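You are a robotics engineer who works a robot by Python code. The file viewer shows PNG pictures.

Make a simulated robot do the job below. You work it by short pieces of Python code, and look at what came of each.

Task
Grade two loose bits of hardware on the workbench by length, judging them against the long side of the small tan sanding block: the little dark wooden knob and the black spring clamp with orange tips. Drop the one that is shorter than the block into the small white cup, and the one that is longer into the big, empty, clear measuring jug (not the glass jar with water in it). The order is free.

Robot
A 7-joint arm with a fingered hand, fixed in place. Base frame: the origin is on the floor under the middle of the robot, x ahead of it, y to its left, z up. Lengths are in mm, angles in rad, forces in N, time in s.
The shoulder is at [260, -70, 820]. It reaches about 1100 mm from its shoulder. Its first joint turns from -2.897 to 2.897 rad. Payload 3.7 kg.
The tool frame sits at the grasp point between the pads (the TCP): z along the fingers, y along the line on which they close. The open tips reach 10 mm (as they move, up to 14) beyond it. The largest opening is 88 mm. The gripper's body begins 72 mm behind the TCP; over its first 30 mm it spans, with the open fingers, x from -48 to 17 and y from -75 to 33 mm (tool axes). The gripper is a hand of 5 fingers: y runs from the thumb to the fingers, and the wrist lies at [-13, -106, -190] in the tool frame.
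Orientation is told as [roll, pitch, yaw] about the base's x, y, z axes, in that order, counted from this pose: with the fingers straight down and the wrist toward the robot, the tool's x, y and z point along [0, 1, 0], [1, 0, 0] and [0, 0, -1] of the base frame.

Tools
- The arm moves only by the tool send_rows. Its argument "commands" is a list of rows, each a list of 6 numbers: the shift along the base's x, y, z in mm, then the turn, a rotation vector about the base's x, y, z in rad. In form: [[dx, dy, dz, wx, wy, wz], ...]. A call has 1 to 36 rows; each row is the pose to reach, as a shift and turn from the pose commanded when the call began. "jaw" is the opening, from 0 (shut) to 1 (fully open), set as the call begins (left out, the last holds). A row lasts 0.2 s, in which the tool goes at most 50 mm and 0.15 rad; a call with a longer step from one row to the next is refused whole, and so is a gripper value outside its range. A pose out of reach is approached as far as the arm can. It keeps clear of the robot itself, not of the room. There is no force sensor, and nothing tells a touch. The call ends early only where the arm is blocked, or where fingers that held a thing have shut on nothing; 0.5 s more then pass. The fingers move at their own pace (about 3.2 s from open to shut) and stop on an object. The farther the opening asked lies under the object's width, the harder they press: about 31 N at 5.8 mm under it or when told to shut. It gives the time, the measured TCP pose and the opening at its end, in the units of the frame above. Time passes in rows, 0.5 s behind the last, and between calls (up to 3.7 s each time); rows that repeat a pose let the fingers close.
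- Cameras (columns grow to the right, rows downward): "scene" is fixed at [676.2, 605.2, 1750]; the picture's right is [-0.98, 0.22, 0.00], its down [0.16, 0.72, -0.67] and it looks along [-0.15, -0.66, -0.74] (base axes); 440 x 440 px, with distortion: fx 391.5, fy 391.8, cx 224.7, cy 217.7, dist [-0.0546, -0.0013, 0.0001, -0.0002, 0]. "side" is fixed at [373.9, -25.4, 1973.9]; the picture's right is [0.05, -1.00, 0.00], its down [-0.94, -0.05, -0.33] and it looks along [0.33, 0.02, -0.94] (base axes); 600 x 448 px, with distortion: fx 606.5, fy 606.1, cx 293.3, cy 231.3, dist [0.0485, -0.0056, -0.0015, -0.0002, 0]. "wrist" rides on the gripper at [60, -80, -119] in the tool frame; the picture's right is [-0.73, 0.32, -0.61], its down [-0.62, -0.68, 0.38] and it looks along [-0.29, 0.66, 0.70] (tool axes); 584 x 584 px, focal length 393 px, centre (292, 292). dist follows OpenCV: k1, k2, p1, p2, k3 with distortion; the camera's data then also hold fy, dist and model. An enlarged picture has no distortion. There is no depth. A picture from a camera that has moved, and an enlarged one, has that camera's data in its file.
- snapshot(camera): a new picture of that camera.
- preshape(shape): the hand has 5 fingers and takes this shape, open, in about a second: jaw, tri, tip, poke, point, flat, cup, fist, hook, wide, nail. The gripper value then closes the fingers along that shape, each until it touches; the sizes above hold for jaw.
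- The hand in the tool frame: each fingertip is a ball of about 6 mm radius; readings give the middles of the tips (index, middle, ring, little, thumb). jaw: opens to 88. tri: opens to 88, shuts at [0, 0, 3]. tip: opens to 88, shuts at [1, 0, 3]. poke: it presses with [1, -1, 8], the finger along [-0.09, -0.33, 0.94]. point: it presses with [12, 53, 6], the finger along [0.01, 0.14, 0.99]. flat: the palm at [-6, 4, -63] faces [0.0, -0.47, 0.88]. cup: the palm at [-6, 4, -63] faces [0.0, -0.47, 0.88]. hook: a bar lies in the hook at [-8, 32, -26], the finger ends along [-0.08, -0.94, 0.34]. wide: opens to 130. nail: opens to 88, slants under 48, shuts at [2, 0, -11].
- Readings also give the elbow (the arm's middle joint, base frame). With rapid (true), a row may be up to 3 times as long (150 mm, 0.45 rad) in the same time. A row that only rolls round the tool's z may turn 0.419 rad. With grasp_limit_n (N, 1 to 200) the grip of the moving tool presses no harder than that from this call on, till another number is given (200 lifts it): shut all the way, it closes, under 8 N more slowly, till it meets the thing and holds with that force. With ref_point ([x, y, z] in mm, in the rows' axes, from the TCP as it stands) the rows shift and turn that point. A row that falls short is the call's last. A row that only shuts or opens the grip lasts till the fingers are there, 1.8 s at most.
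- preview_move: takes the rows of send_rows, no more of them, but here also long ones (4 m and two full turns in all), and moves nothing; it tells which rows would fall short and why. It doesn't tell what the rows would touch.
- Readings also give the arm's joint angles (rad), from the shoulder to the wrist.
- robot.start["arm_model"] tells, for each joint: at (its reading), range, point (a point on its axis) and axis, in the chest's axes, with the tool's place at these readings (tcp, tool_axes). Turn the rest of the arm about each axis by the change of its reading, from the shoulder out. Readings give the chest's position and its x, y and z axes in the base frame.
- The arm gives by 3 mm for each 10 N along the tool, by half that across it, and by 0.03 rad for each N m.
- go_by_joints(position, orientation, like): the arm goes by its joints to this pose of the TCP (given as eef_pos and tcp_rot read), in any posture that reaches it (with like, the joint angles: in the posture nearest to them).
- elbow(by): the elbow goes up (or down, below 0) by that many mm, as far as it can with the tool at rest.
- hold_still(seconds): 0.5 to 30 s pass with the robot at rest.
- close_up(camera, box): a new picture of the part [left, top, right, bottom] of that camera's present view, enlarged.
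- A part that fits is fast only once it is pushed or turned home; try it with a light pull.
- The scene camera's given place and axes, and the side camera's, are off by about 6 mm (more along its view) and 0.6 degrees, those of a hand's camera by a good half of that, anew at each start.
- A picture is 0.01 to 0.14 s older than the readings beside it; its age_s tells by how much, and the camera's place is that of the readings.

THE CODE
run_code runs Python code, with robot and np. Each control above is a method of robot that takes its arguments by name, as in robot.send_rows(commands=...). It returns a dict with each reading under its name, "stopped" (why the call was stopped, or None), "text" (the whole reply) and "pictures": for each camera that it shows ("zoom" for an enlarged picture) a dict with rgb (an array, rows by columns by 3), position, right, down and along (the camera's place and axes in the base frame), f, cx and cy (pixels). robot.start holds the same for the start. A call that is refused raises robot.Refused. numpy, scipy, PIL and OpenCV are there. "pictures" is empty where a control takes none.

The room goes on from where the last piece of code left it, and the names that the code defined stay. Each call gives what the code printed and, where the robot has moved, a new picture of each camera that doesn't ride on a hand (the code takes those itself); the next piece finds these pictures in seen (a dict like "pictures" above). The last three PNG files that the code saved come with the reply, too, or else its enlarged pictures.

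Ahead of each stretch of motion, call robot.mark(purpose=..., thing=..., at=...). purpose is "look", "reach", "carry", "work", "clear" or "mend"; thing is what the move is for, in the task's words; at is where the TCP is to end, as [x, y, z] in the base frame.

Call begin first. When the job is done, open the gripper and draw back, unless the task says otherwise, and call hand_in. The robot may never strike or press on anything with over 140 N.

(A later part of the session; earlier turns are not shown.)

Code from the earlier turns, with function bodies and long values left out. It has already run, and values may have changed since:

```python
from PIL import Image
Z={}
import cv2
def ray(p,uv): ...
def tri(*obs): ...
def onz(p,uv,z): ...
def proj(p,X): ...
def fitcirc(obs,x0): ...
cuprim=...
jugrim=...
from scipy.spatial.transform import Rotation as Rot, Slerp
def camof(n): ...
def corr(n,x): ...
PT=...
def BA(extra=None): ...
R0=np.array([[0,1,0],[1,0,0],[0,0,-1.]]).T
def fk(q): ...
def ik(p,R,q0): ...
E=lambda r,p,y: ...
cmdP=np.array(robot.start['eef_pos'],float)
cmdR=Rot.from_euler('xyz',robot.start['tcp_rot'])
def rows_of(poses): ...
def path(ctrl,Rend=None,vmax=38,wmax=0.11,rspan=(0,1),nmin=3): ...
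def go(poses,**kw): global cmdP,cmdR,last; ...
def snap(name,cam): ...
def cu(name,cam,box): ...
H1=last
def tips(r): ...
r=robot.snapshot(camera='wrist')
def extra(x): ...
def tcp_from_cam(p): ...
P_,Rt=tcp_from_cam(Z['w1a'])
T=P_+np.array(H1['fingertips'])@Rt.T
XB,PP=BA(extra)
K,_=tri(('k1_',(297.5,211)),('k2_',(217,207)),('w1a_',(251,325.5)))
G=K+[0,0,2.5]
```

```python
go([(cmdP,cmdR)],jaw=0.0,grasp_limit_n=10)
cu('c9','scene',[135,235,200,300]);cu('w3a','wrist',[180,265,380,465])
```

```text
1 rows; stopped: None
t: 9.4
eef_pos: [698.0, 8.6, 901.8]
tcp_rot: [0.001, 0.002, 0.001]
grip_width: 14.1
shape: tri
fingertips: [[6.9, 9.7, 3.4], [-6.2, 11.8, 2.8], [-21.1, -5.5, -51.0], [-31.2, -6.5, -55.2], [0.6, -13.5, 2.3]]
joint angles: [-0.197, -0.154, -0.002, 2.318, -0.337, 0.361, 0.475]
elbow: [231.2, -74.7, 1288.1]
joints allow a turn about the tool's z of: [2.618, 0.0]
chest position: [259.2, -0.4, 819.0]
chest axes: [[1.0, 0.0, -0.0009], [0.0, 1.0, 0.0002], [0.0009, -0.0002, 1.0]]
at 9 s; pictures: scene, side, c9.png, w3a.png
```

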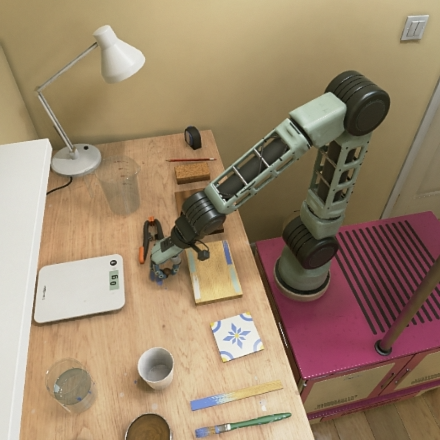

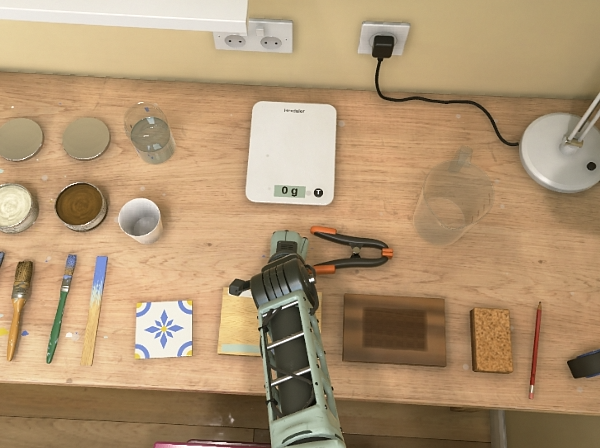

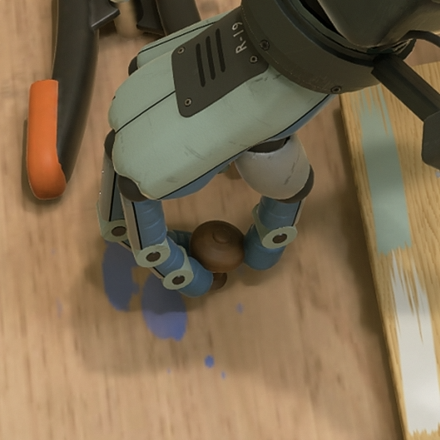

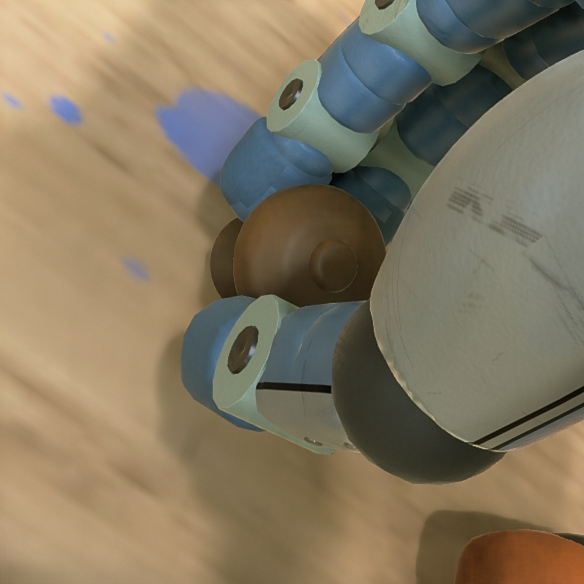

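```python
CUP,_=fitcirc([(n+'_',L) for n,L in cuprim]+[('w0a_',[(275,47),(239,85),(352,125),(315,163),(265,135),(325,72)])],[760,260,970,38]);print(CUP)
D=np.array([CUP[0]-2,CUP[1]-0.5,CUP[2]+2])
robot.mark(purpose='carry',thing='little dark wooden knob',at=D.round(1).tolist())
ps=path([[cmdP[0],cmdP[1],1000],[D[0],D[1],1025],D],vmax=30)
print(np.array([p for p,_ in ps]).round())
go(ps)
cu('c10','scene',[110,315,210,415]);snap('w4','wrist')
```

```text
[748.62 266.44 950.05  36.62]
[[ 699.    7.  903.]
 [ 699.    8.  912.]
 [ 699.   10.  928.]
 [ 700.   17.  948.]
 [ 703.   32.  971.]
 [ 707.   54.  989.]
 [ 712.   81. 1001.]
 [ 717.  108. 1008.]
 [ 723.  137. 1013.]
 [ 728.  166. 1014.]
 [ 733.  194. 1013.]
 [ 739.  223. 1008.]
 [ 743.  247.  995.]
 [ 746.  260.  979.]
 [ 746.  265.  964.]
 [ 747.  266.  955.]
 [ 747.  266.  952.]]
17 rows; stopped: None
t: 13.3
eef_pos: [744.7, 268.8, 951.8]
tcp_rot: [0.001, 0.002, 0.001]
grip_width: 12.9
shape: tri
fingertips: [[6.9, 9.7, 3.4], [-6.2, 11.8, 2.8], [-20.1, -4.4, -54.9], [-30.9, -5.5, -59.8], [-0.7, -13.9, 1.8]]
joint angles: [-0.4, 0.145, 0.346, 1.862, -0.703, 0.757, 1.157]
elbow: [352.0, -15.9, 1275.0]
joints allow a turn about the tool's z of: [2.443, -3.84]
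chest position: [259.3, -0.1, 819.0]
chest axes: [[1.0, 0.0001, -0.001], [-0.0001, 1.0, -0.0001], [0.001, 0.0001, 1.0]]
at 13 s; pictures: scene, side, c10.png, w4.png
```

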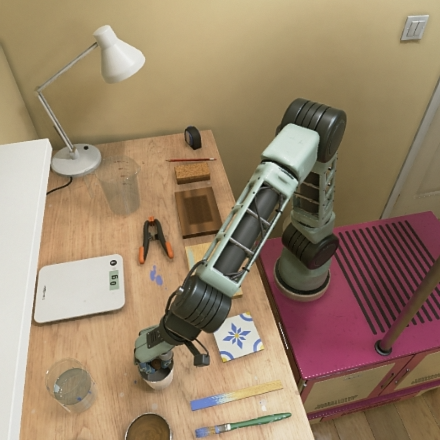

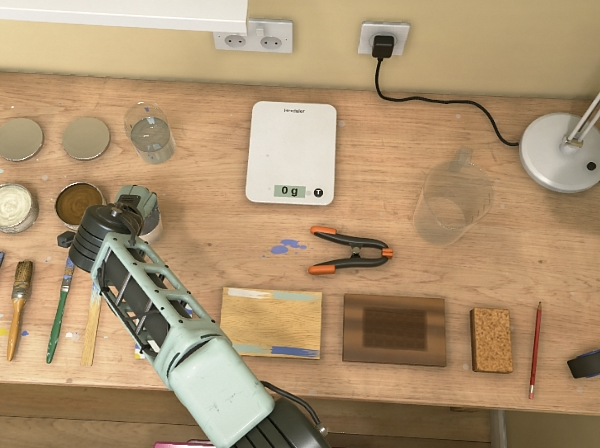

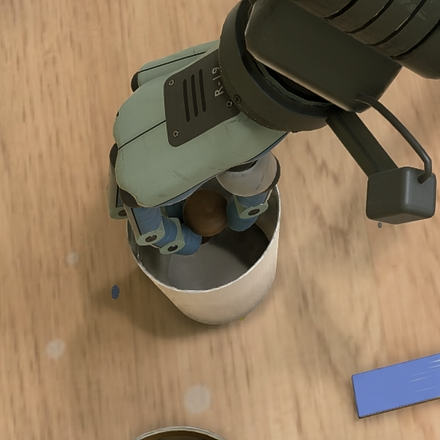

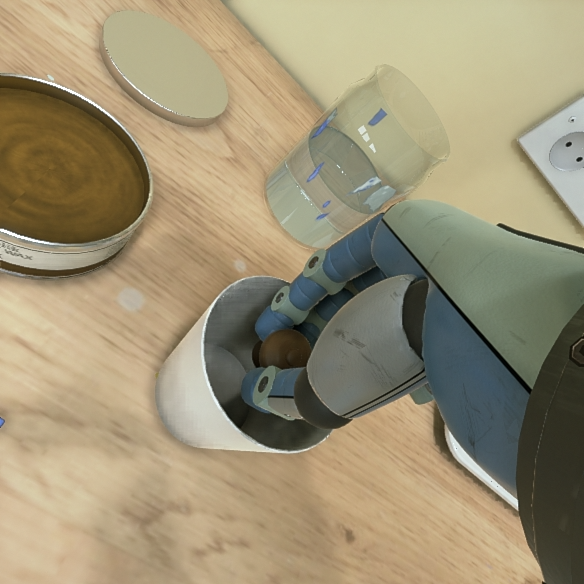

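```python
robot.mark(purpose='clear',thing='little dark wooden knob',at=cmdP.round(1).tolist())
go([(cmdP,cmdR)],jaw=0.35)
cu('c11','scene',[110,315,210,415]);snap('w5','wrist')
cu('s7','side',[295,210,405,292])
Z['s7_']=corr('s7',XB)
```

```text
1 rows; stopped: None
t: 14.8
eef_pos: [744.7, 268.7, 951.9]
tcp_rot: [0.001, 0.002, 0.001]
grip_width: 30.6
shape: tri
fingertips: [[6.6, 21.2, 2.6], [-6.4, 20.2, 3.3], [-20.3, -5.9, -48.7], [-30.6, -7.1, -52.6], [-0.1, -22.3, 2.8]]
joint angles: [-0.4, 0.145, 0.346, 1.861, -0.703, 0.757, 1.157]
elbow: [353.6, -15.7, 1275.1]
joints allow a turn about the tool's z of: [2.443, -3.84]
chest position: [259.3, -0.1, 819.0]
chest axes: [[1.0, 0.0, -0.001], [0.0, 1.0, -0.0001], [0.001, 0.0001, 1.0]]
at 15 s; pictures: scene, side, c11.png, w5.png, s7.png
```

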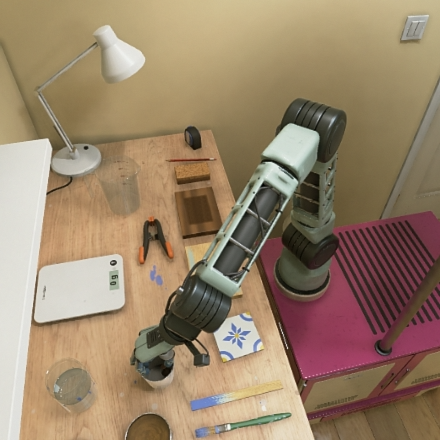

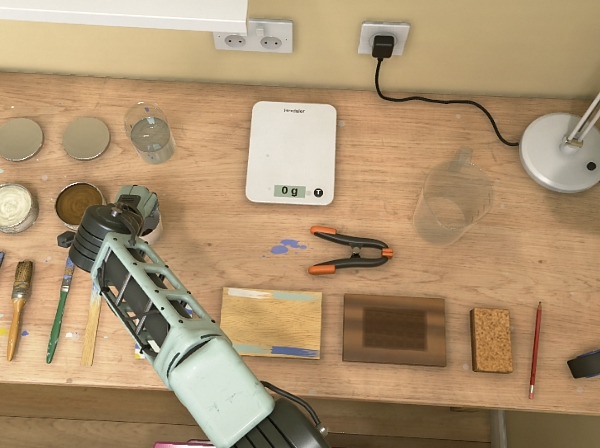

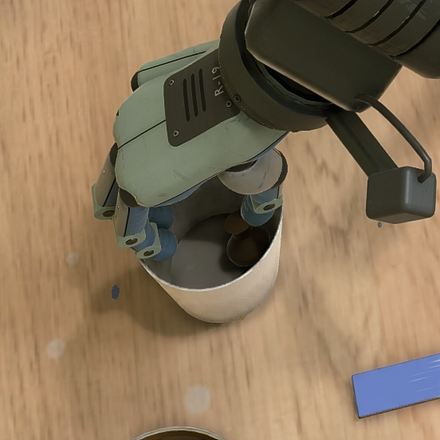

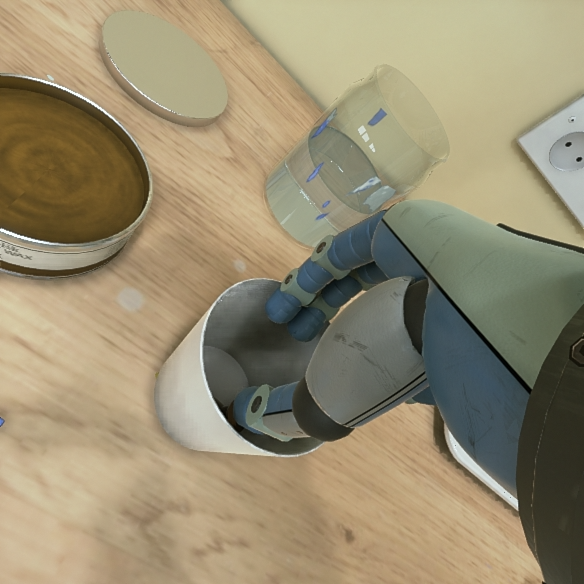

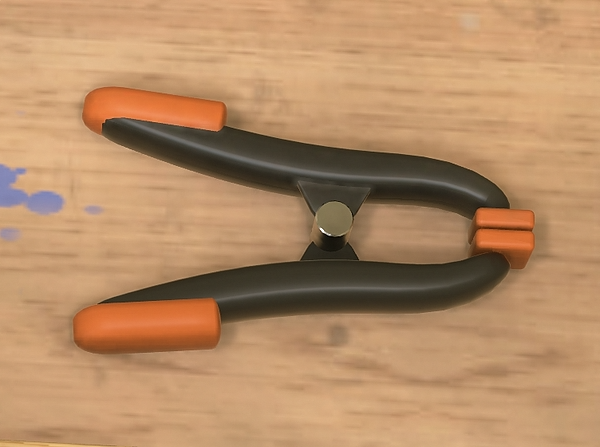

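```python
for n,uv in [('far out',(120,87)),('far out',(180,95)),('far out',(220,101)),('far in',(120,146)),('far in',(180,169)),('far in',(220,181)),('far end',(83,110)),
             ('near in',(120,295)),('near in',(180,279)),('near in',(220,271)),('near out',(100,353)),('near out',(180,350)),('near end',(73,328)),('tip',(533,238))]:
    print(n,onz('s7_',uv,893))
JUG,_=fitcirc([(n+'_',L) for n,L in jugrim],[780,-300,1030,58]);print(JUG)
print(fitcirc([('s2_',[(152,305),(236,385),(180,365),(290,366)]),('c2_',[(240,415),(339,335),(170,385),(310,388)])],[780,-300,885,48]))
print('sleeve top',tri(('s1_',(302,150)),('c1_',(152,206))),tri(('s1_',(298,288)),('c1_',(281,183)),('w1b_',(250,275))))
for n in('w2a',):Z[n+'_']=corr(n,XB)
print('dot',tri(('w1a_',(84.5,198)),('w2a_',(66,108))),PP['dot'])
cu('c12','scene',[125,210,185,272])
```

```text
far out [770.15 -53.74 893.  ]
far out [768.36 -74.65 893.  ]
far out [766.92 -88.58 893.  ]
far in [748.51 -54.65 893.  ]
far in [741.29 -75.62 893.  ]
far in [737.71 -89.51 893.  ]
far end [760.97 -41.3  893.  ]
near in [695.04 -56.89 893.  ]
near in [701.84 -77.04 893.  ]
near in [705.43 -90.54 893.  ]
near out [674.31 -51.01 893.  ]
near out [676.85 -77.94 893.  ]
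near end [682.54 -41.49 893.  ]
tip [ 723.13 -197.    893.  ]
[ 797.91 -286.45 1025.31   58.3 ]
(array([ 795.99, -284.88,  883.27,   48.96]), np.float64(1.1854370537259413))
sleeve top (array([759.86, -88.49, 901.88]), array([0.36, 0.36])) (array([688.14, -87.73, 904.88]), array([1.35, 1.52, 2.32]))
dot (array([710.69,  42.9 , 876.67]), array([0.12, 0.12])) [708.54  43.41 880.68]
at 15 s; pictures: c12.png
```

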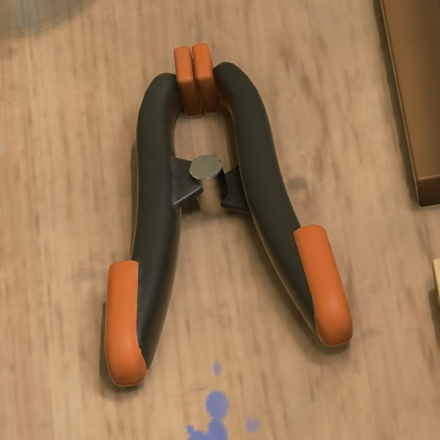

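```python
GP=np.array([755,-74.5,896.]);GR=E(0,0,-8)*E(-12,0,0)
A=np.array([721.7,-41.4,892.5]);B=np.array([723.1,-197,892.5]);JC=np.array([797,-286.])
def final(psi,roll=78,z=1063):
    Q=E(0,0,psi)*E(roll,0,0);d=E(0,0,psi).apply([0,1,0])
    a=Q.apply(A-GP);P=np.r_[JC+8*d[:2]-a[:2],z];return P,Q*GR,Q
q0,_=ik(GP,GR,np.array([-0.197,-0.154,-0.002,2.318,-0.337,0.361,0.475]));print(q0)
for psi in(-35,-50,-65,-80,-95):
    P,R,Q=final(psi);q=q0.copy();w=(R*GR.inv()).as_rotvec();Qs=[q]
    for s in np.linspace(0,1,16)[1:]:
        p=GP+(P+[0,0,115]-GP)*np.array([s**2,s**2,1-(1-s)**2]);q,_=ik(p,Rot.from_rotvec(w*s)*GR,q);Qs.append(q)
    qm=q
    for dz in(90,60,30,0):q,_=ik(P+[0,0,dz],R,q);Qs.append(q)
    Qs=np.array(Qs);print(psi,P,'tip',P+Q.apply(B-GP),'\n  ',qm,q,'travel',np.abs(np.diff(Qs,axis=0)).sum(0),'wrist',fk(q)[2][5].round())
    print('  ',robot.preview_move(commands=rows_of([(cmdP+[0,0,50],cmdR),(GP+[0,0,60],GR),(GP,GR),(GP+[0,-20,150],Rot.from_rotvec(w*.4)*GR),(P+[0,0,115],R),(P,R)]))['text'].split('\n')[0])
```

```text
[-0.14 -0.02 -0.04  2.2  -0.74  0.46  0.76]
-35 [ 822.96 -306.99 1063.  ] tip [ 784.18 -306.75  942.45] 
   [-0.01  0.12 -0.79  1.63  1.26  1.06 -0.09] [ 0.02  0.18 -0.77  1.86  1.46  1.02 -0.4 ] travel [0.34 0.5  0.77 0.79 2.2  0.64 1.16] wrist [ 639. -393. 1143.]
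   every row is in reach
-50 [ 816.64 -312.99 1063.  ] tip [ 779.25 -302.73  942.45] 
   [-0.21 -0.01 -0.86  1.75  1.11  0.69  0.1 ] [-0.17  0.07 -0.87  1.97  1.51  0.67 -0.35] travel [0.23 0.45 0.83 0.68 2.25 0.28 1.1 ] wrist [ 617. -348. 1143.]
   every row is in reach
-65 [ 808.98 -317.15 1063.  ] tip [ 775.52 -297.56  942.45] 
   [-0.29 -0.12 -0.78  1.83  0.62  0.34  0.65] [-0.98 -0.27 -1.36  2.06  0.92  0.01  0.21] travel [0.88 0.46 1.32 0.6  1.72 0.59 0.82] wrist [ 607. -300. 1143.]
   every row is in reach
-80 [ 800.51 -319.19 1063.  ] tip [ 773.26 -291.61  942.45] 
   [ 0.24 -0.13 -0.2   1.87 -0.27  0.25  1.68] [ 0.92 -0.09  0.42  2.11 -0.3  -0.04  1.75] travel [1.05 0.38 0.78 0.55 0.8  0.63 1.26] wrist [ 610. -250. 1143.]
   every row is in reach
-95 [ 791.8  -318.97 1063.  ] tip [ 772.62 -285.27  942.45] 
   [ 0.43 -0.14  0.07  1.88 -0.94  0.46  2.5 ] [ 1.7  -0.27  1.15  2.12 -1.27  0.09  3.  ] travel [1.83 0.53 1.2  0.55 0.89 0.55 2.25] wrist [ 626. -203. 1143.]
   every row is in reach
at 15 s; pictures: scene, side
```

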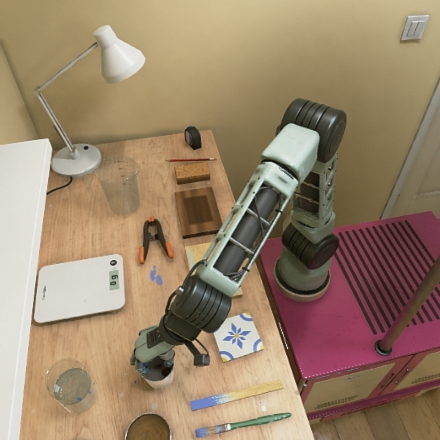

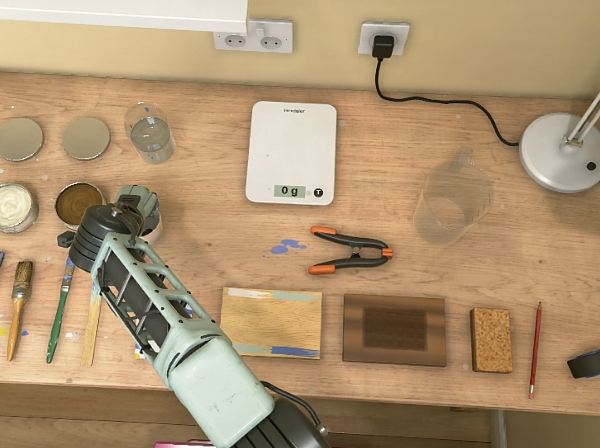

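```python
U=cmdP+[0,-8,38]
robot.mark(purpose='clear',thing='little dark wooden knob',at=U.round(1).tolist())
go(path([cmdP+[0,0,22],U],vmax=22))
assert last['stopped'] is None
robot.mark(purpose='reach',thing='black spring clamp with orange tips',at=GP.tolist())
ps=path([[750,130,1020],[GP[0],GP[1],1000],GP],GR,vmax=38,rspan=(0.05,0.75))
print(np.array([p for p,_ in ps]).round())
go(ps,jaw=0.5)
snap('w6','wrist');cu('c13','scene',[115,195,195,275]);cu('w6a','wrist',[180,255,400,475])
print(tcp_from_cam(Z['w6'])[0],tips(last))
```

```text
3 rows; stopped: None
t: 15.8
eef_pos: [745.0, 258.4, 989.4]
tcp_rot: [0.001, 0.002, 0.001]
grip_width: 30.9
shape: tri
fingertips: [[6.6, 21.2, 2.6], [-6.8, 22.3, 3.2], [-19.9, -5.3, -46.5], [-30.2, -7.4, -51.8], [-0.1, -22.3, 2.8]]
joint angles: [-0.377, 0.106, 0.349, 1.81, -0.628, 0.815, 1.058]
elbow: [335.6, -24.3, 1277.2]
joints allow a turn about the tool's z of: [2.094, -3.316]
chest position: [259.3, -0.1, 819.0]
chest axes: [[1.0, 0.0, -0.001], [0.0, 1.0, -0.0001], [0.001, 0.0001, 1.0]]
[[ 747.  254.  991.]
 [ 747.  241.  994.]
 [ 748.  219.  998.]
 [ 748.  188. 1004.]
 [ 749.  151. 1009.]
 [ 750.  114. 1012.]
 [ 751.   76. 1012.]
 [ 752.   39. 1011.]
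 [ 753.    2. 1006.]
 [ 754.  -32.  991.]
 [ 755.  -58.  964.]
 [ 755.  -70.  936.]
 [ 755.  -74.  914.]
 [ 755.  -74.  900.]
 [ 755.  -74.  896.]]
15 rows; stopped: None
t: 19.1
eef_pos: [754.7, -73.6, 898.4]
tcp_rot: [-0.209, 0.001, -0.144]
grip_width: 42.0
shape: tri
fingertips: [[7.0, 28.5, 2.4], [-6.7, 27.0, 2.3], [-19.9, -5.3, -46.5], [-30.2, -7.4, -51.8], [0.4, -29.1, 2.5]]
joint angles: [-0.049, -0.026, 0.051, 2.197, -0.735, 0.471, 0.754]
elbow: [289.1, -65.7, 1286.9]
joints allow a turn about the tool's z of: [3.491, 0.0]
chest position: [259.2, -0.4, 819.0]
chest axes: [[1.0, -0.0001, -0.0009], [0.0001, 1.0, 0.0002], [0.0009, -0.0002, 1.0]]
[754.17 -73.56 898.1 ] [[783.81 -71.41 894.57]
 [780.41 -84.43 897.51]
 [748.09 -82.56 948.02]
 [744.74 -91.15 955.35]
 [725.88 -69.55 895.9 ]]
at 19 s; pictures: scene, side, w6.png, c13.png, w6a.png
```

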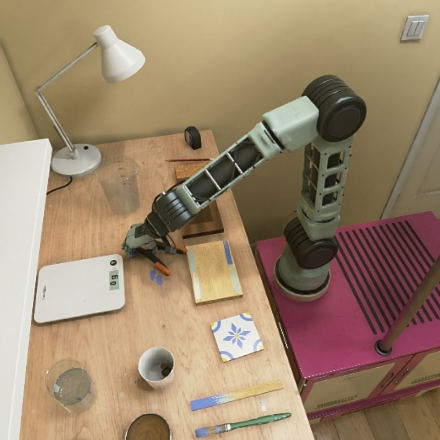

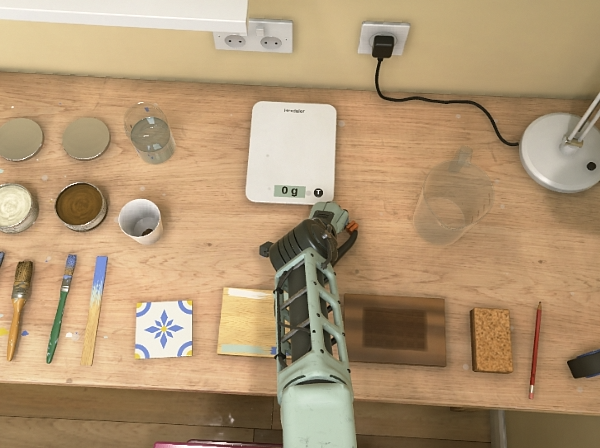

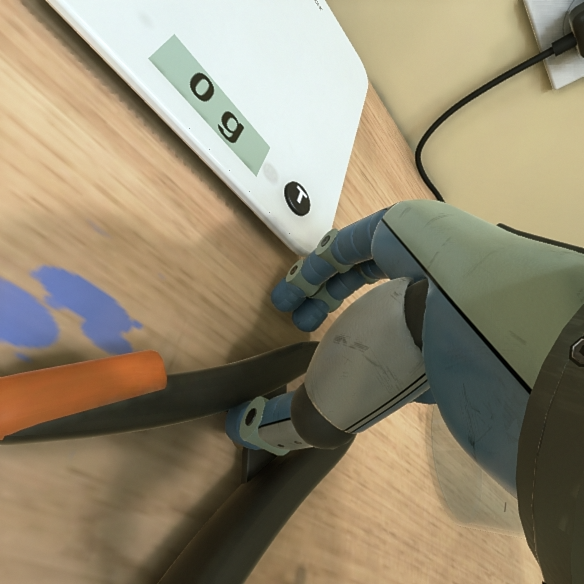

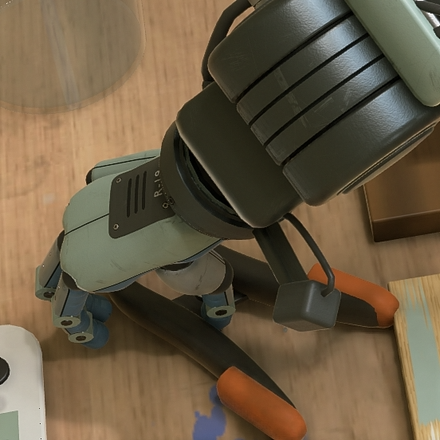

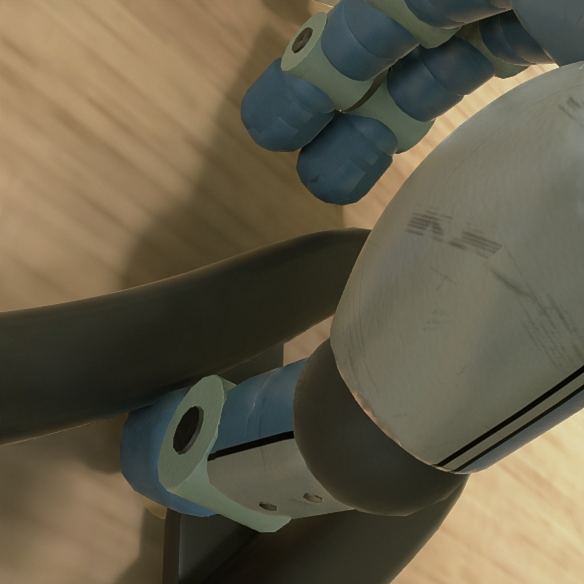

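```python
cu('c14','scene',[115,215,195,295]);cu('s8','side',[290,190,390,290]);snap('w7','wrist')
for n in('c13','c14','s8','w6','w7'):Z[n+'_']=corr(n,XB)
print(tri(('c13_',(228,375)),('w6_',(162,368))))
```

```text
(array([724.03, -28.56, 898.55]), array([0.74, 0.74]))
at 19 s; pictures: c14.png, s8.png, w7.png
```

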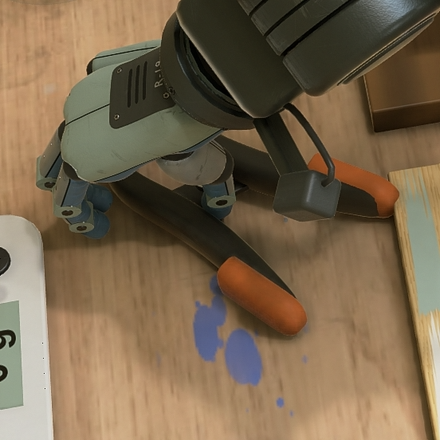

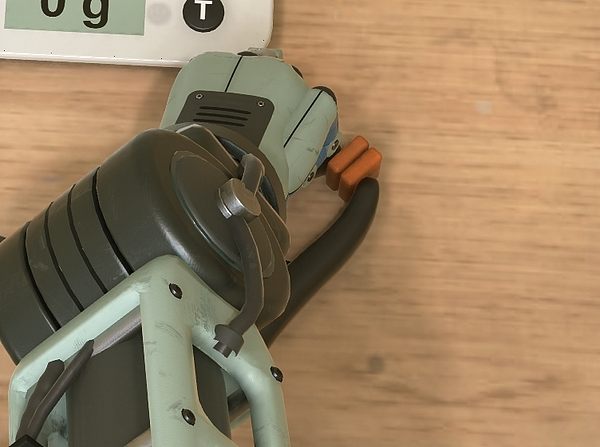

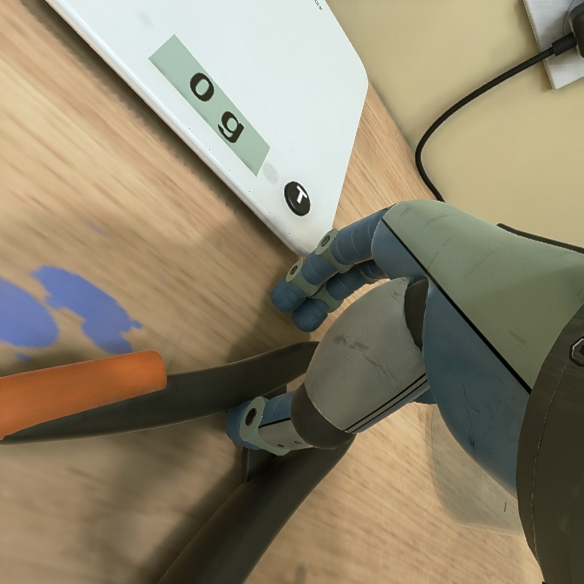

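```python
Z['c12_']=corr('c12',XB)
cu('w7a','wrist',[0,300,280,584]);Z['w7a_']=corr('w7a',XB)
cu('c15','scene',[135,232,195,284]);Z['c15_']=corr('c15',XB)
old={'jawtip':onz('s7_',(532,229),904),'jawin':onz('s7_',(476,228),904),'fs0':onz('c12_',(124,263),902),'fend':onz('c12_',(127,388),890),'ns0':onz('c12_',(309,228),902),'nend':onz('c12_',(338,347),890)}
new={'jawtip':onz('s8_',(369,147),904),'jawin':onz('s8_',(339,174),904),'fs0':onz('c14_',(224,264),902),'fend':onz('c14_',(302,329),890),'ns0':onz('c14_',(311,158),902),'nend':onz('c14_',(398,205),890)}
O=np.array([old[k] for k in old]);N=np.array([new[k] for k in old]);print(np.c_[O,N])
Rm,_=Rot.align_vectors(N-N.mean(0),O-O.mean(0));print(Rm.as_euler('xyz',degrees=True));mv=lambda X:Rm.apply(np.array(X)-O.mean(0))+N.mean(0)
print(mv(O)-N);print('pivot',mv(PP['pivot']),proj('w7_',mv(PP['pivot'])),proj('w7_',mv(PP['pivot'])-[0,0,24]))
print('tips in old clamp frame',Rm.inv().apply(tips(last)-N.mean(0))+O.mean(0))
a=robot.start['pictures']['scene']['rgb'].astype(float);b=seen['scene']['rgb'].astype(float)
Image.fromarray(np.clip(np.abs(a-b)*3,0,255).astype('uint8')).resize((880,880)).save('diff.png')
```

```text
[[ 722.77 -194.94  904.    776.26 -125.32  904.  ]
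 [ 722.07 -176.    904.    763.53 -113.04  904.  ]
 [ 758.08  -88.37  902.    725.48  -26.21  902.  ]
 [ 762.54  -37.87  890.    693.41   10.96  890.  ]
 [ 686.24  -90.31  902.    676.21  -82.33  902.  ]
 [ 682.41  -39.83  890.    637.26  -52.75  890.  ]]
[-0.12 -0.   46.84]
[[ 1.98 -0.97  0.18]
 [ 0.42 -0.8   0.15]
 [-0.83 -1.44 -0.03]
 [-2.52 -0.83 -0.14]
 [ 0.72  0.95 -0.03]
 [ 0.23  3.09 -0.13]]
pivot [728.76 -80.26 905.1 ] [287.03 423.23] [243.69 425.77]
tips in old clamp frame [[ 766.62 -161.45  894.46]
 [ 754.79 -167.88  897.38]
 [ 734.05 -143.13  947.94]
 [ 725.5  -146.57  955.26]
 [ 728.35 -117.92  895.87]]
at 19 s; pictures: w7a.png, c15.png, diff.png
```

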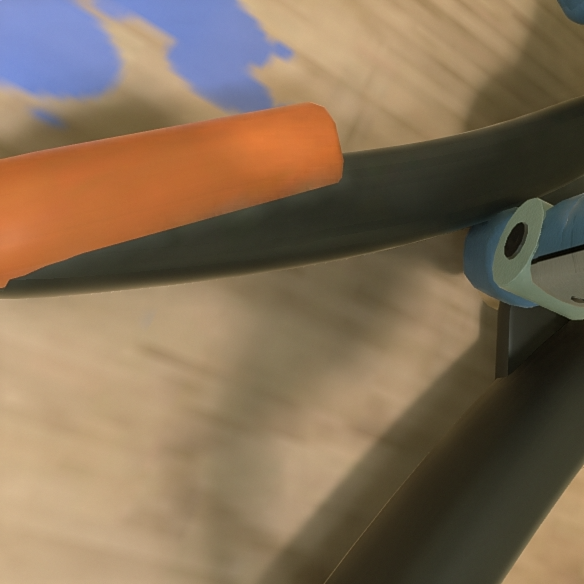

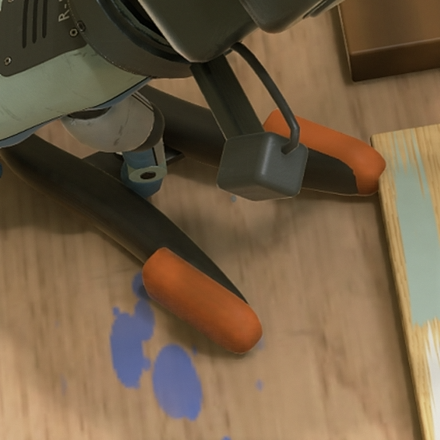

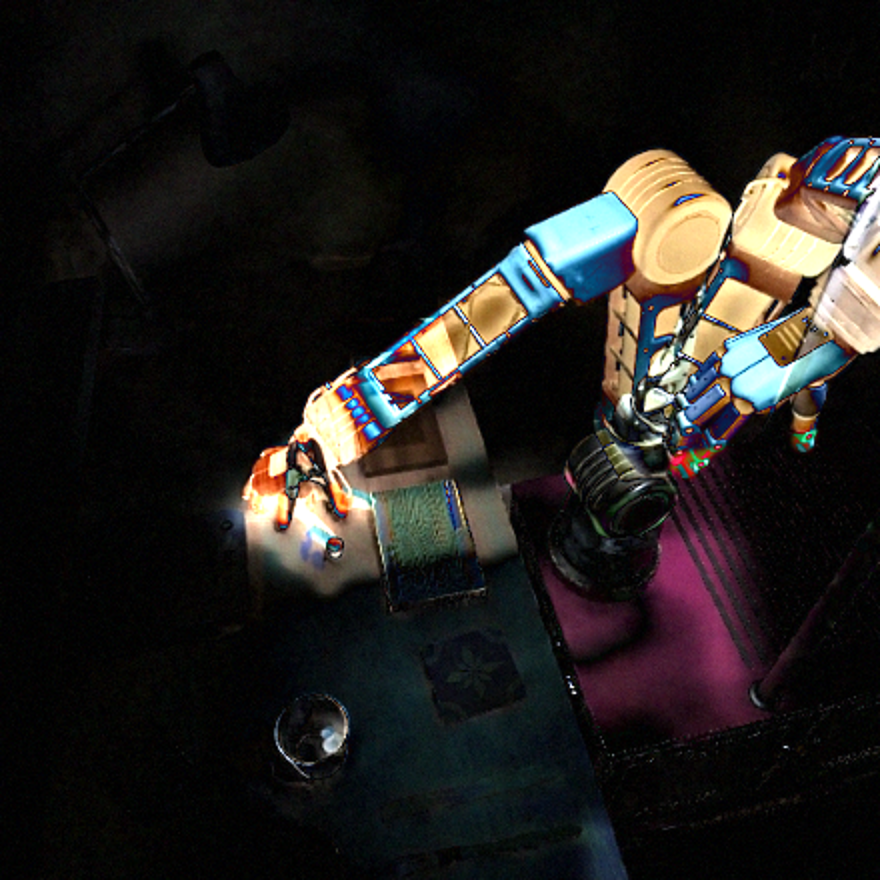

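```python
GP2=mv(GP+[0.5,2,0]);GP2[2]=896;GR2=E(0,0,46.8)*GR;print(GP2)
ps=path([cmdP+[0,0,42],GP2+[8,-10,46],GP2+[0,0,36]],GR2,vmax=14,wmax=0.12,rspan=(0.25,1))
print(np.array([p for p,_ in ps]).round())
pv=robot.preview_move(commands=rows_of(ps))['text'];print(pv);assert pv.startswith('every row')
robot.mark(purpose='mend',thing='black spring clamp with orange tips',at=GP2.round(1).tolist())
go(ps,jaw=0.62)
snap('w8','wrist');cu('c16','scene',[115,215,205,305]);cu('s9','side',[270,190,390,300])
print(tcp_from_cam(Z['w8'])[0],tips(last))
```

```text
[711.32 -18.68 896.  ]
[[755. -74. 897.]
 [755. -74. 902.]
 [754. -74. 909.]
 [753. -72. 920.]
 [750. -68. 929.]
 [745. -62. 937.]
 [739. -53. 940.]
 [732. -45. 940.]
 [725. -36. 940.]
 [719. -28. 938.]
 [714. -23. 935.]
 [712. -20. 933.]
 [711. -19. 932.]]
every row is in reach
fingertips at the last pose, as now bent (base frame): [[728.0, 4.0, 928.0], [736.0, -8.0, 931.0], [713.0, -29.0, 983.0], [717.0, -37.0, 989.0], [688.0, -37.0, 929.0]]
13 rows; stopped: None
t: 22.1
eef_pos: [710.6, -19.8, 931.7]
tcp_rot: [-0.21, -0.001, 0.675]
grip_width: 55.1
shape: tri
fingertips: [[7.3, 33.2, 3.6], [-7.8, 33.4, 2.9], [-19.9, -5.3, -46.5], [-30.2, -7.4, -51.8], [-0.9, -33.3, 2.8]]
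joint angles: [-0.567, -0.18, -0.485, 2.239, 0.309, 0.438, -0.923]
elbow: [230.7, -109.5, 1285.6]
joints allow a turn about the tool's z of: [0.349, -2.443]
chest position: [259.2, -0.5, 819.0]
chest axes: [[1.0, 0.0, -0.0009], [0.0, 1.0, 0.0004], [0.0009, -0.0004, 1.0]]
[711.11 -19.66 932.93] [[732.53   5.94 926.69]
 [741.82  -5.36 930.52]
 [712.53 -30.77 981.32]
 [716.49 -39.09 988.65]
 [685.52 -41.75 929.12]]
at 22 s; pictures: scene, side, w8.png, c16.png, s9.png
```

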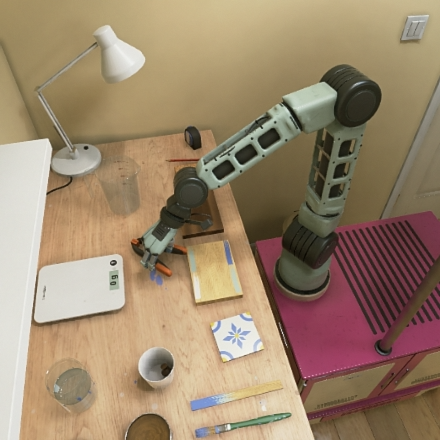

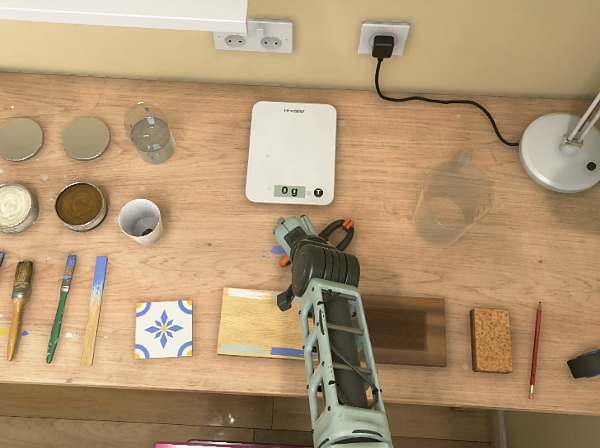

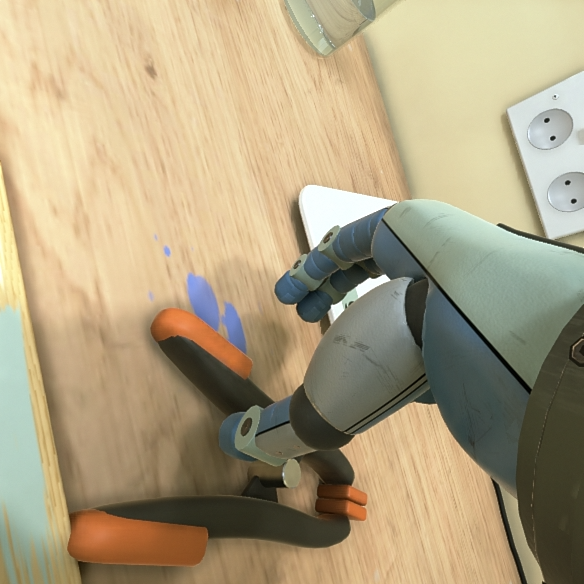

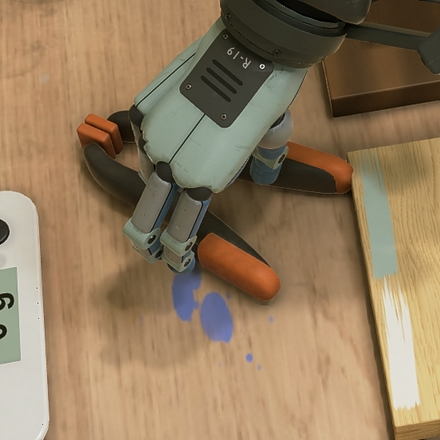

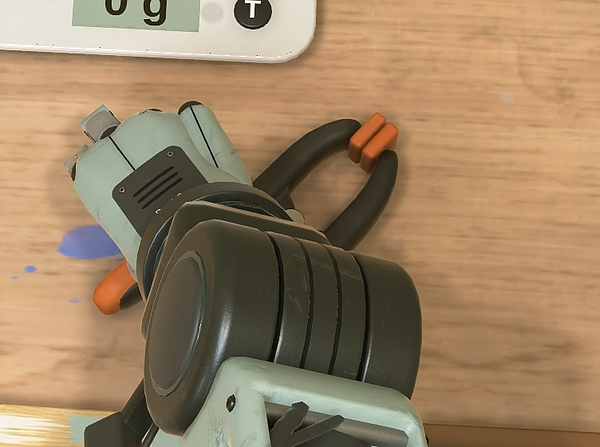

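```python
for n in('w8','c16','s9'):Z[n+'_']=corr(n,XB)
def ortho(n,z,c,half=100,sc=3):
    u=np.arange(-half,half,1/sc);YY,XX=np.meshgrid(c[1]-u,c[0]-u)
    uv=proj(n,np.stack([XX,YY,np.full_like(XX,z)],-1)).astype('float32')
    return cv2.remap(Z[n]['rgb'],uv[...,0],uv[...,1],cv2.INTER_LINEAR),(lambda P:(int((c[1]-P[1]+half)*sc),int((c[0]-P[0]+half)*sc)))
TT=GP2+np.array(last['fingertips'])@(GR2.as_matrix()@R0).T
ims=[]
for n in('w8_','c16_'):
    im,px=ortho(n,893,(710,-55))
    for i in(0,1,4):cv2.circle(im,px(TT[i]),24,(0,255,0),1)
    cv2.circle(im,px(GP2),2,(0,255,255),2);ims.append(im)
Image.fromarray(np.hstack(ims)).save('o1.png')
print('pivot',tri(('w8_',(291,473)),('s9_',(295,216))))
print('jawtip',tri(('s9_',(387,122)),('c16_',(84,121)),('w8_',(353,504))))
print('fs0',tri(('w8_',(249,367)),('c16_',(204,242))))
```

```text
pivot (array([734.01, -77.62, 900.79]), array([0.82, 0.82]))
jawtip (array([ 782.45, -119.25,  898.27]), array([1.65, 2.91, 2.72]))
fs0 (array([723.75, -22.45, 900.06]), array([0.32, 0.32]))
at 22 s; pictures: o1.png
```

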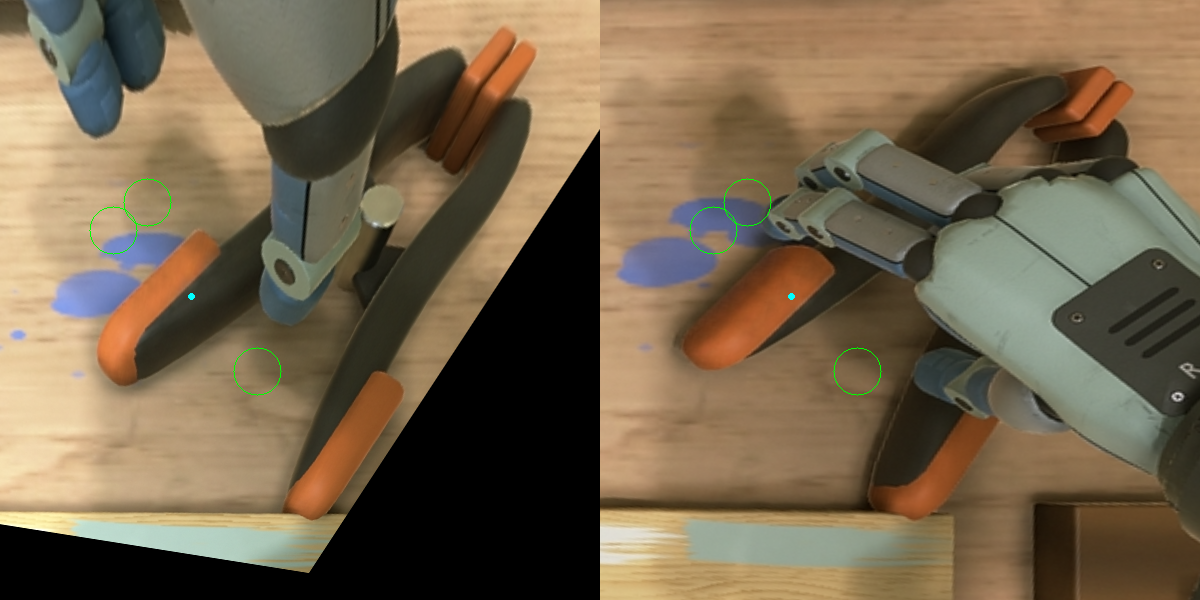

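```python
GP3=GP2+[-1.3,2.7,-1];GR3=E(0,0,2)*GR2
robot.mark(purpose='mend',thing='black spring clamp with orange tips',at=GP3.round(1).tolist())
go(path([GP3],GR3,vmax=9))
snap('w9','wrist');cu('c17','scene',[125,225,195,295]);cu('w9a','wrist',[160,255,380,475])
print(tcp_from_cam(Z['w9'])[0],tips(last))
```

```text
6 rows; stopped: None
t: 23.7
eef_pos: [709.0, -16.3, 893.8]
tcp_rot: [-0.211, -0.004, 0.707]
grip_width: 55.1
shape: tri
fingertips: [[7.3, 33.2, 3.6], [-7.8, 33.4, 2.9], [-19.9, -5.3, -46.5], [-30.2, -7.4, -51.8], [-0.9, -33.3, 2.8]]
joint angles: [-0.66, -0.141, -0.59, 2.302, 0.48, 0.356, -1.131]
elbow: [252.3, -104.4, 1286.8]
joints allow a turn about the tool's z of: [0.175, -2.443]
chest position: [259.2, -0.5, 819.0]
chest axes: [[1.0, 0.0, -0.0009], [0.0, 1.0, 0.0004], [0.0009, -0.0004, 1.0]]
[710.21 -16.   894.56] [[730.11  10.13 888.88]
 [739.75  -0.86 892.73]
 [711.13 -27.26 943.41]
 [715.34 -35.46 950.75]
 [684.64 -39.04 891.12]]
at 24 s; pictures: scene, side, w9.png, c17.png, w9a.png
```

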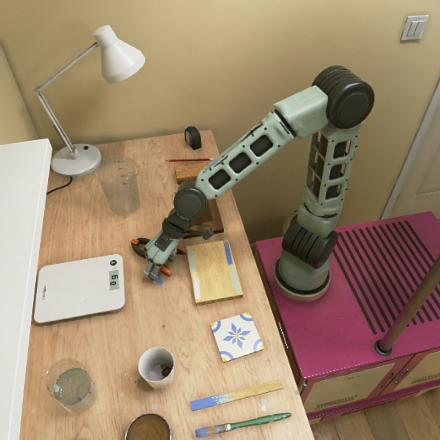

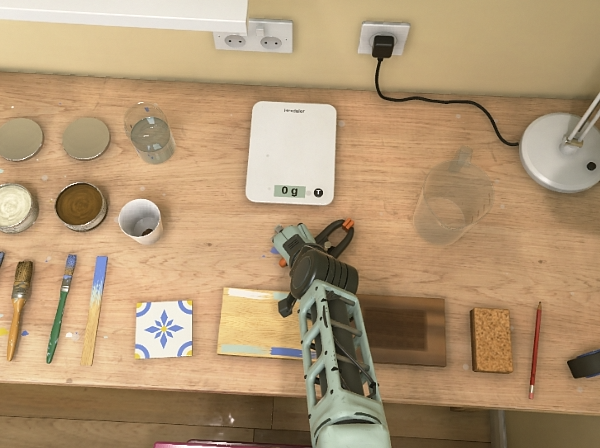

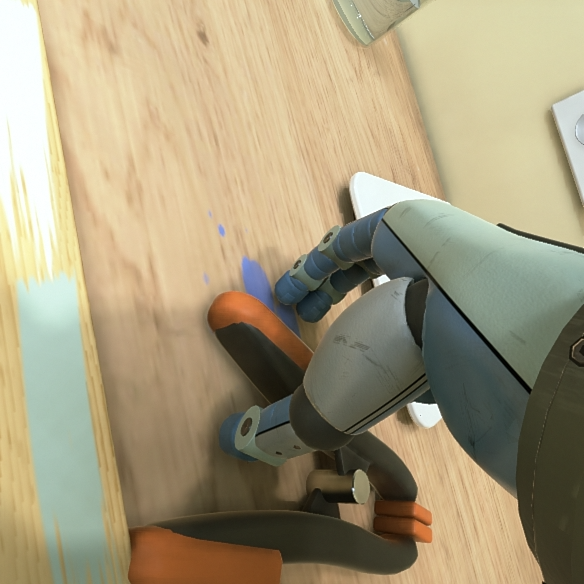

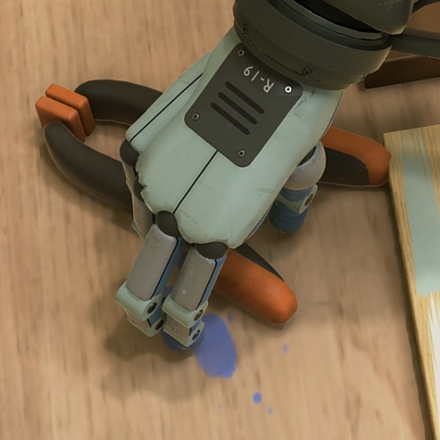

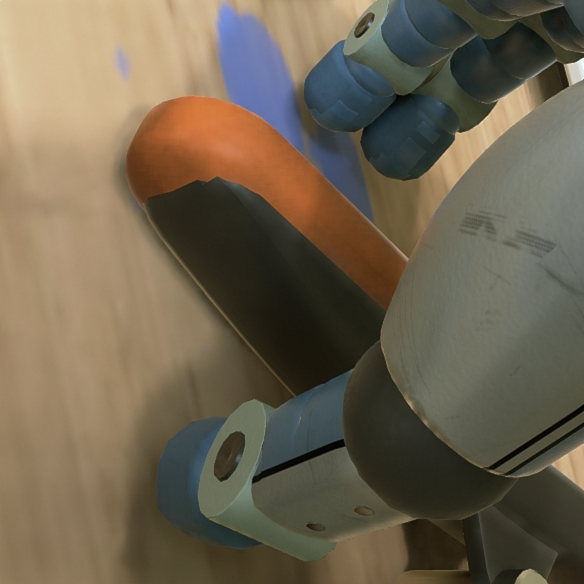

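```python
robot.mark(purpose='reach',thing='black spring clamp with orange tips',at=GP3.round(1).tolist())
go([(cmdP,cmdR)],jaw=0.0,grasp_limit_n=24)
snap('w10','wrist');cu('c18','scene',[125,225,195,295]);cu('w10a','wrist',[160,255,380,475])
print(tcp_from_cam(Z['w10'])[0],tips(last))
```

```text
1 rows; stopped: None
t: 26.2
eef_pos: [709.0, -16.3, 893.7]
tcp_rot: [-0.211, -0.004, 0.707]
grip_width: 7.8
shape: tri
fingertips: [[9.4, 9.8, 2.9], [-9.6, 8.2, 2.8], [-21.1, -5.9, -49.9], [-29.8, -6.6, -55.3], [0.3, -11.9, 2.0]]
joint angles: [-0.66, -0.141, -0.59, 2.302, 0.482, 0.356, -1.133]
elbow: [252.3, -104.4, 1286.8]
joints allow a turn about the tool's z of: [0.175, -2.443]
chest position: [259.2, -0.5, 819.0]
chest axes: [[1.0, 0.0, -0.0009], [0.0, 1.0, 0.0004], [0.0009, -0.0004, 1.0]]
[710.26 -16.01 894.4 ] [[710.89  -3.4  888.93]
 [721.72 -18.55 893.01]
 [710.97 -28.01 946.89]
 [715.2  -34.09 953.99]
 [700.04 -24.12 891.63]]
at 26 s; pictures: scene, side, w10.png, c18.png, w10a.png
```

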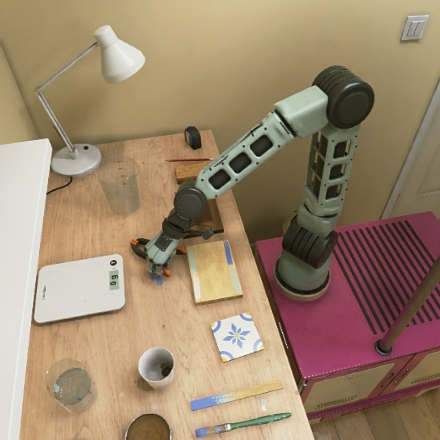

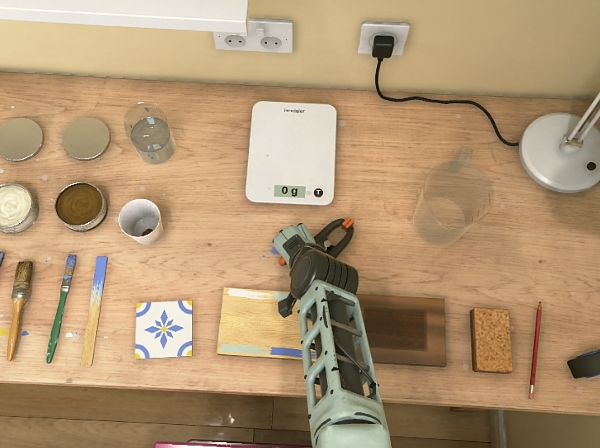

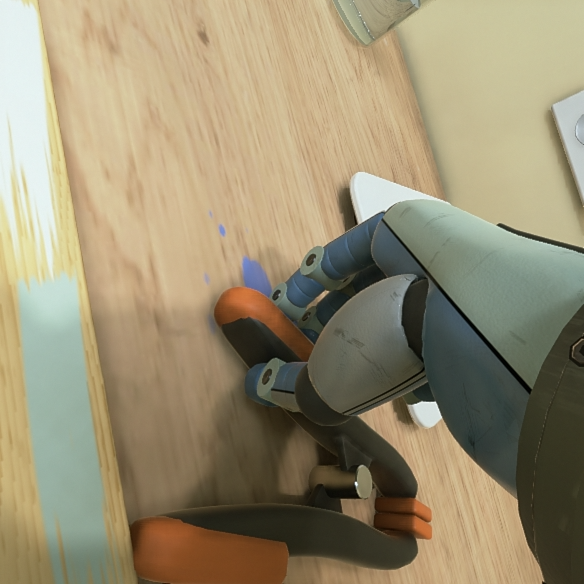

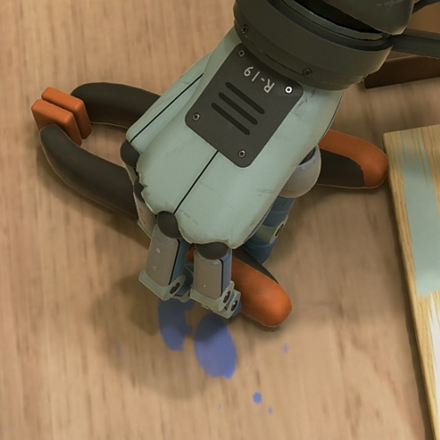

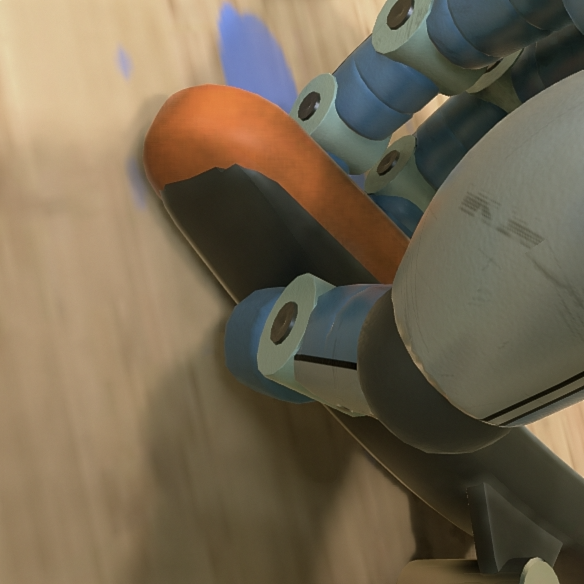

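```python
robot.mark(purpose='carry',thing='black spring clamp with orange tips',at=[817,-313,1063])
ax=E(0,0,50).apply([1,0,0])
go(path([cmdP+[4,0,32]],Rot.from_rotvec(ax*np.radians(5))*cmdR,vmax=10))
snap('w11','wrist');cu('c19','scene',[120,215,200,295]);cu('s10','side',[270,190,390,300])
print(tcp_from_cam(Z['w11'])[0],tips(last))
```

```text
5 rows; stopped: None
t: 27.5
eef_pos: [712.2, -15.0, 926.6]
tcp_rot: [-0.127, 0.017, 0.71]
grip_width: 8.4
shape: tri
fingertips: [[5.7, 10.6, 2.9], [-6.9, 9.4, 2.2], [-20.9, -3.7, -54.9], [-30.8, -5.3, -59.5], [0.3, -11.9, 2.0]]
joint angles: [-0.625, -0.145, -0.576, 2.208, 0.442, 0.527, -1.047]
elbow: [247.0, -107.4, 1287.1]
joints allow a turn about the tool's z of: [0.349, -2.269]
chest position: [259.2, -0.5, 819.0]
chest axes: [[1.0, 0.0, -0.0009], [0.0, 1.0, 0.0004], [0.0009, -0.0004, 1.0]]
[712.34 -15.93 927.11] [[716.74  -4.12 922.82]
 [723.95 -14.29 925.13]
 [719.11 -27.23 983.76]
 [723.99 -35.21 989.6 ]
 [703.12 -22.74 924.78]]
at 28 s; pictures: scene, side, w11.png, c19.png, s10.png
```

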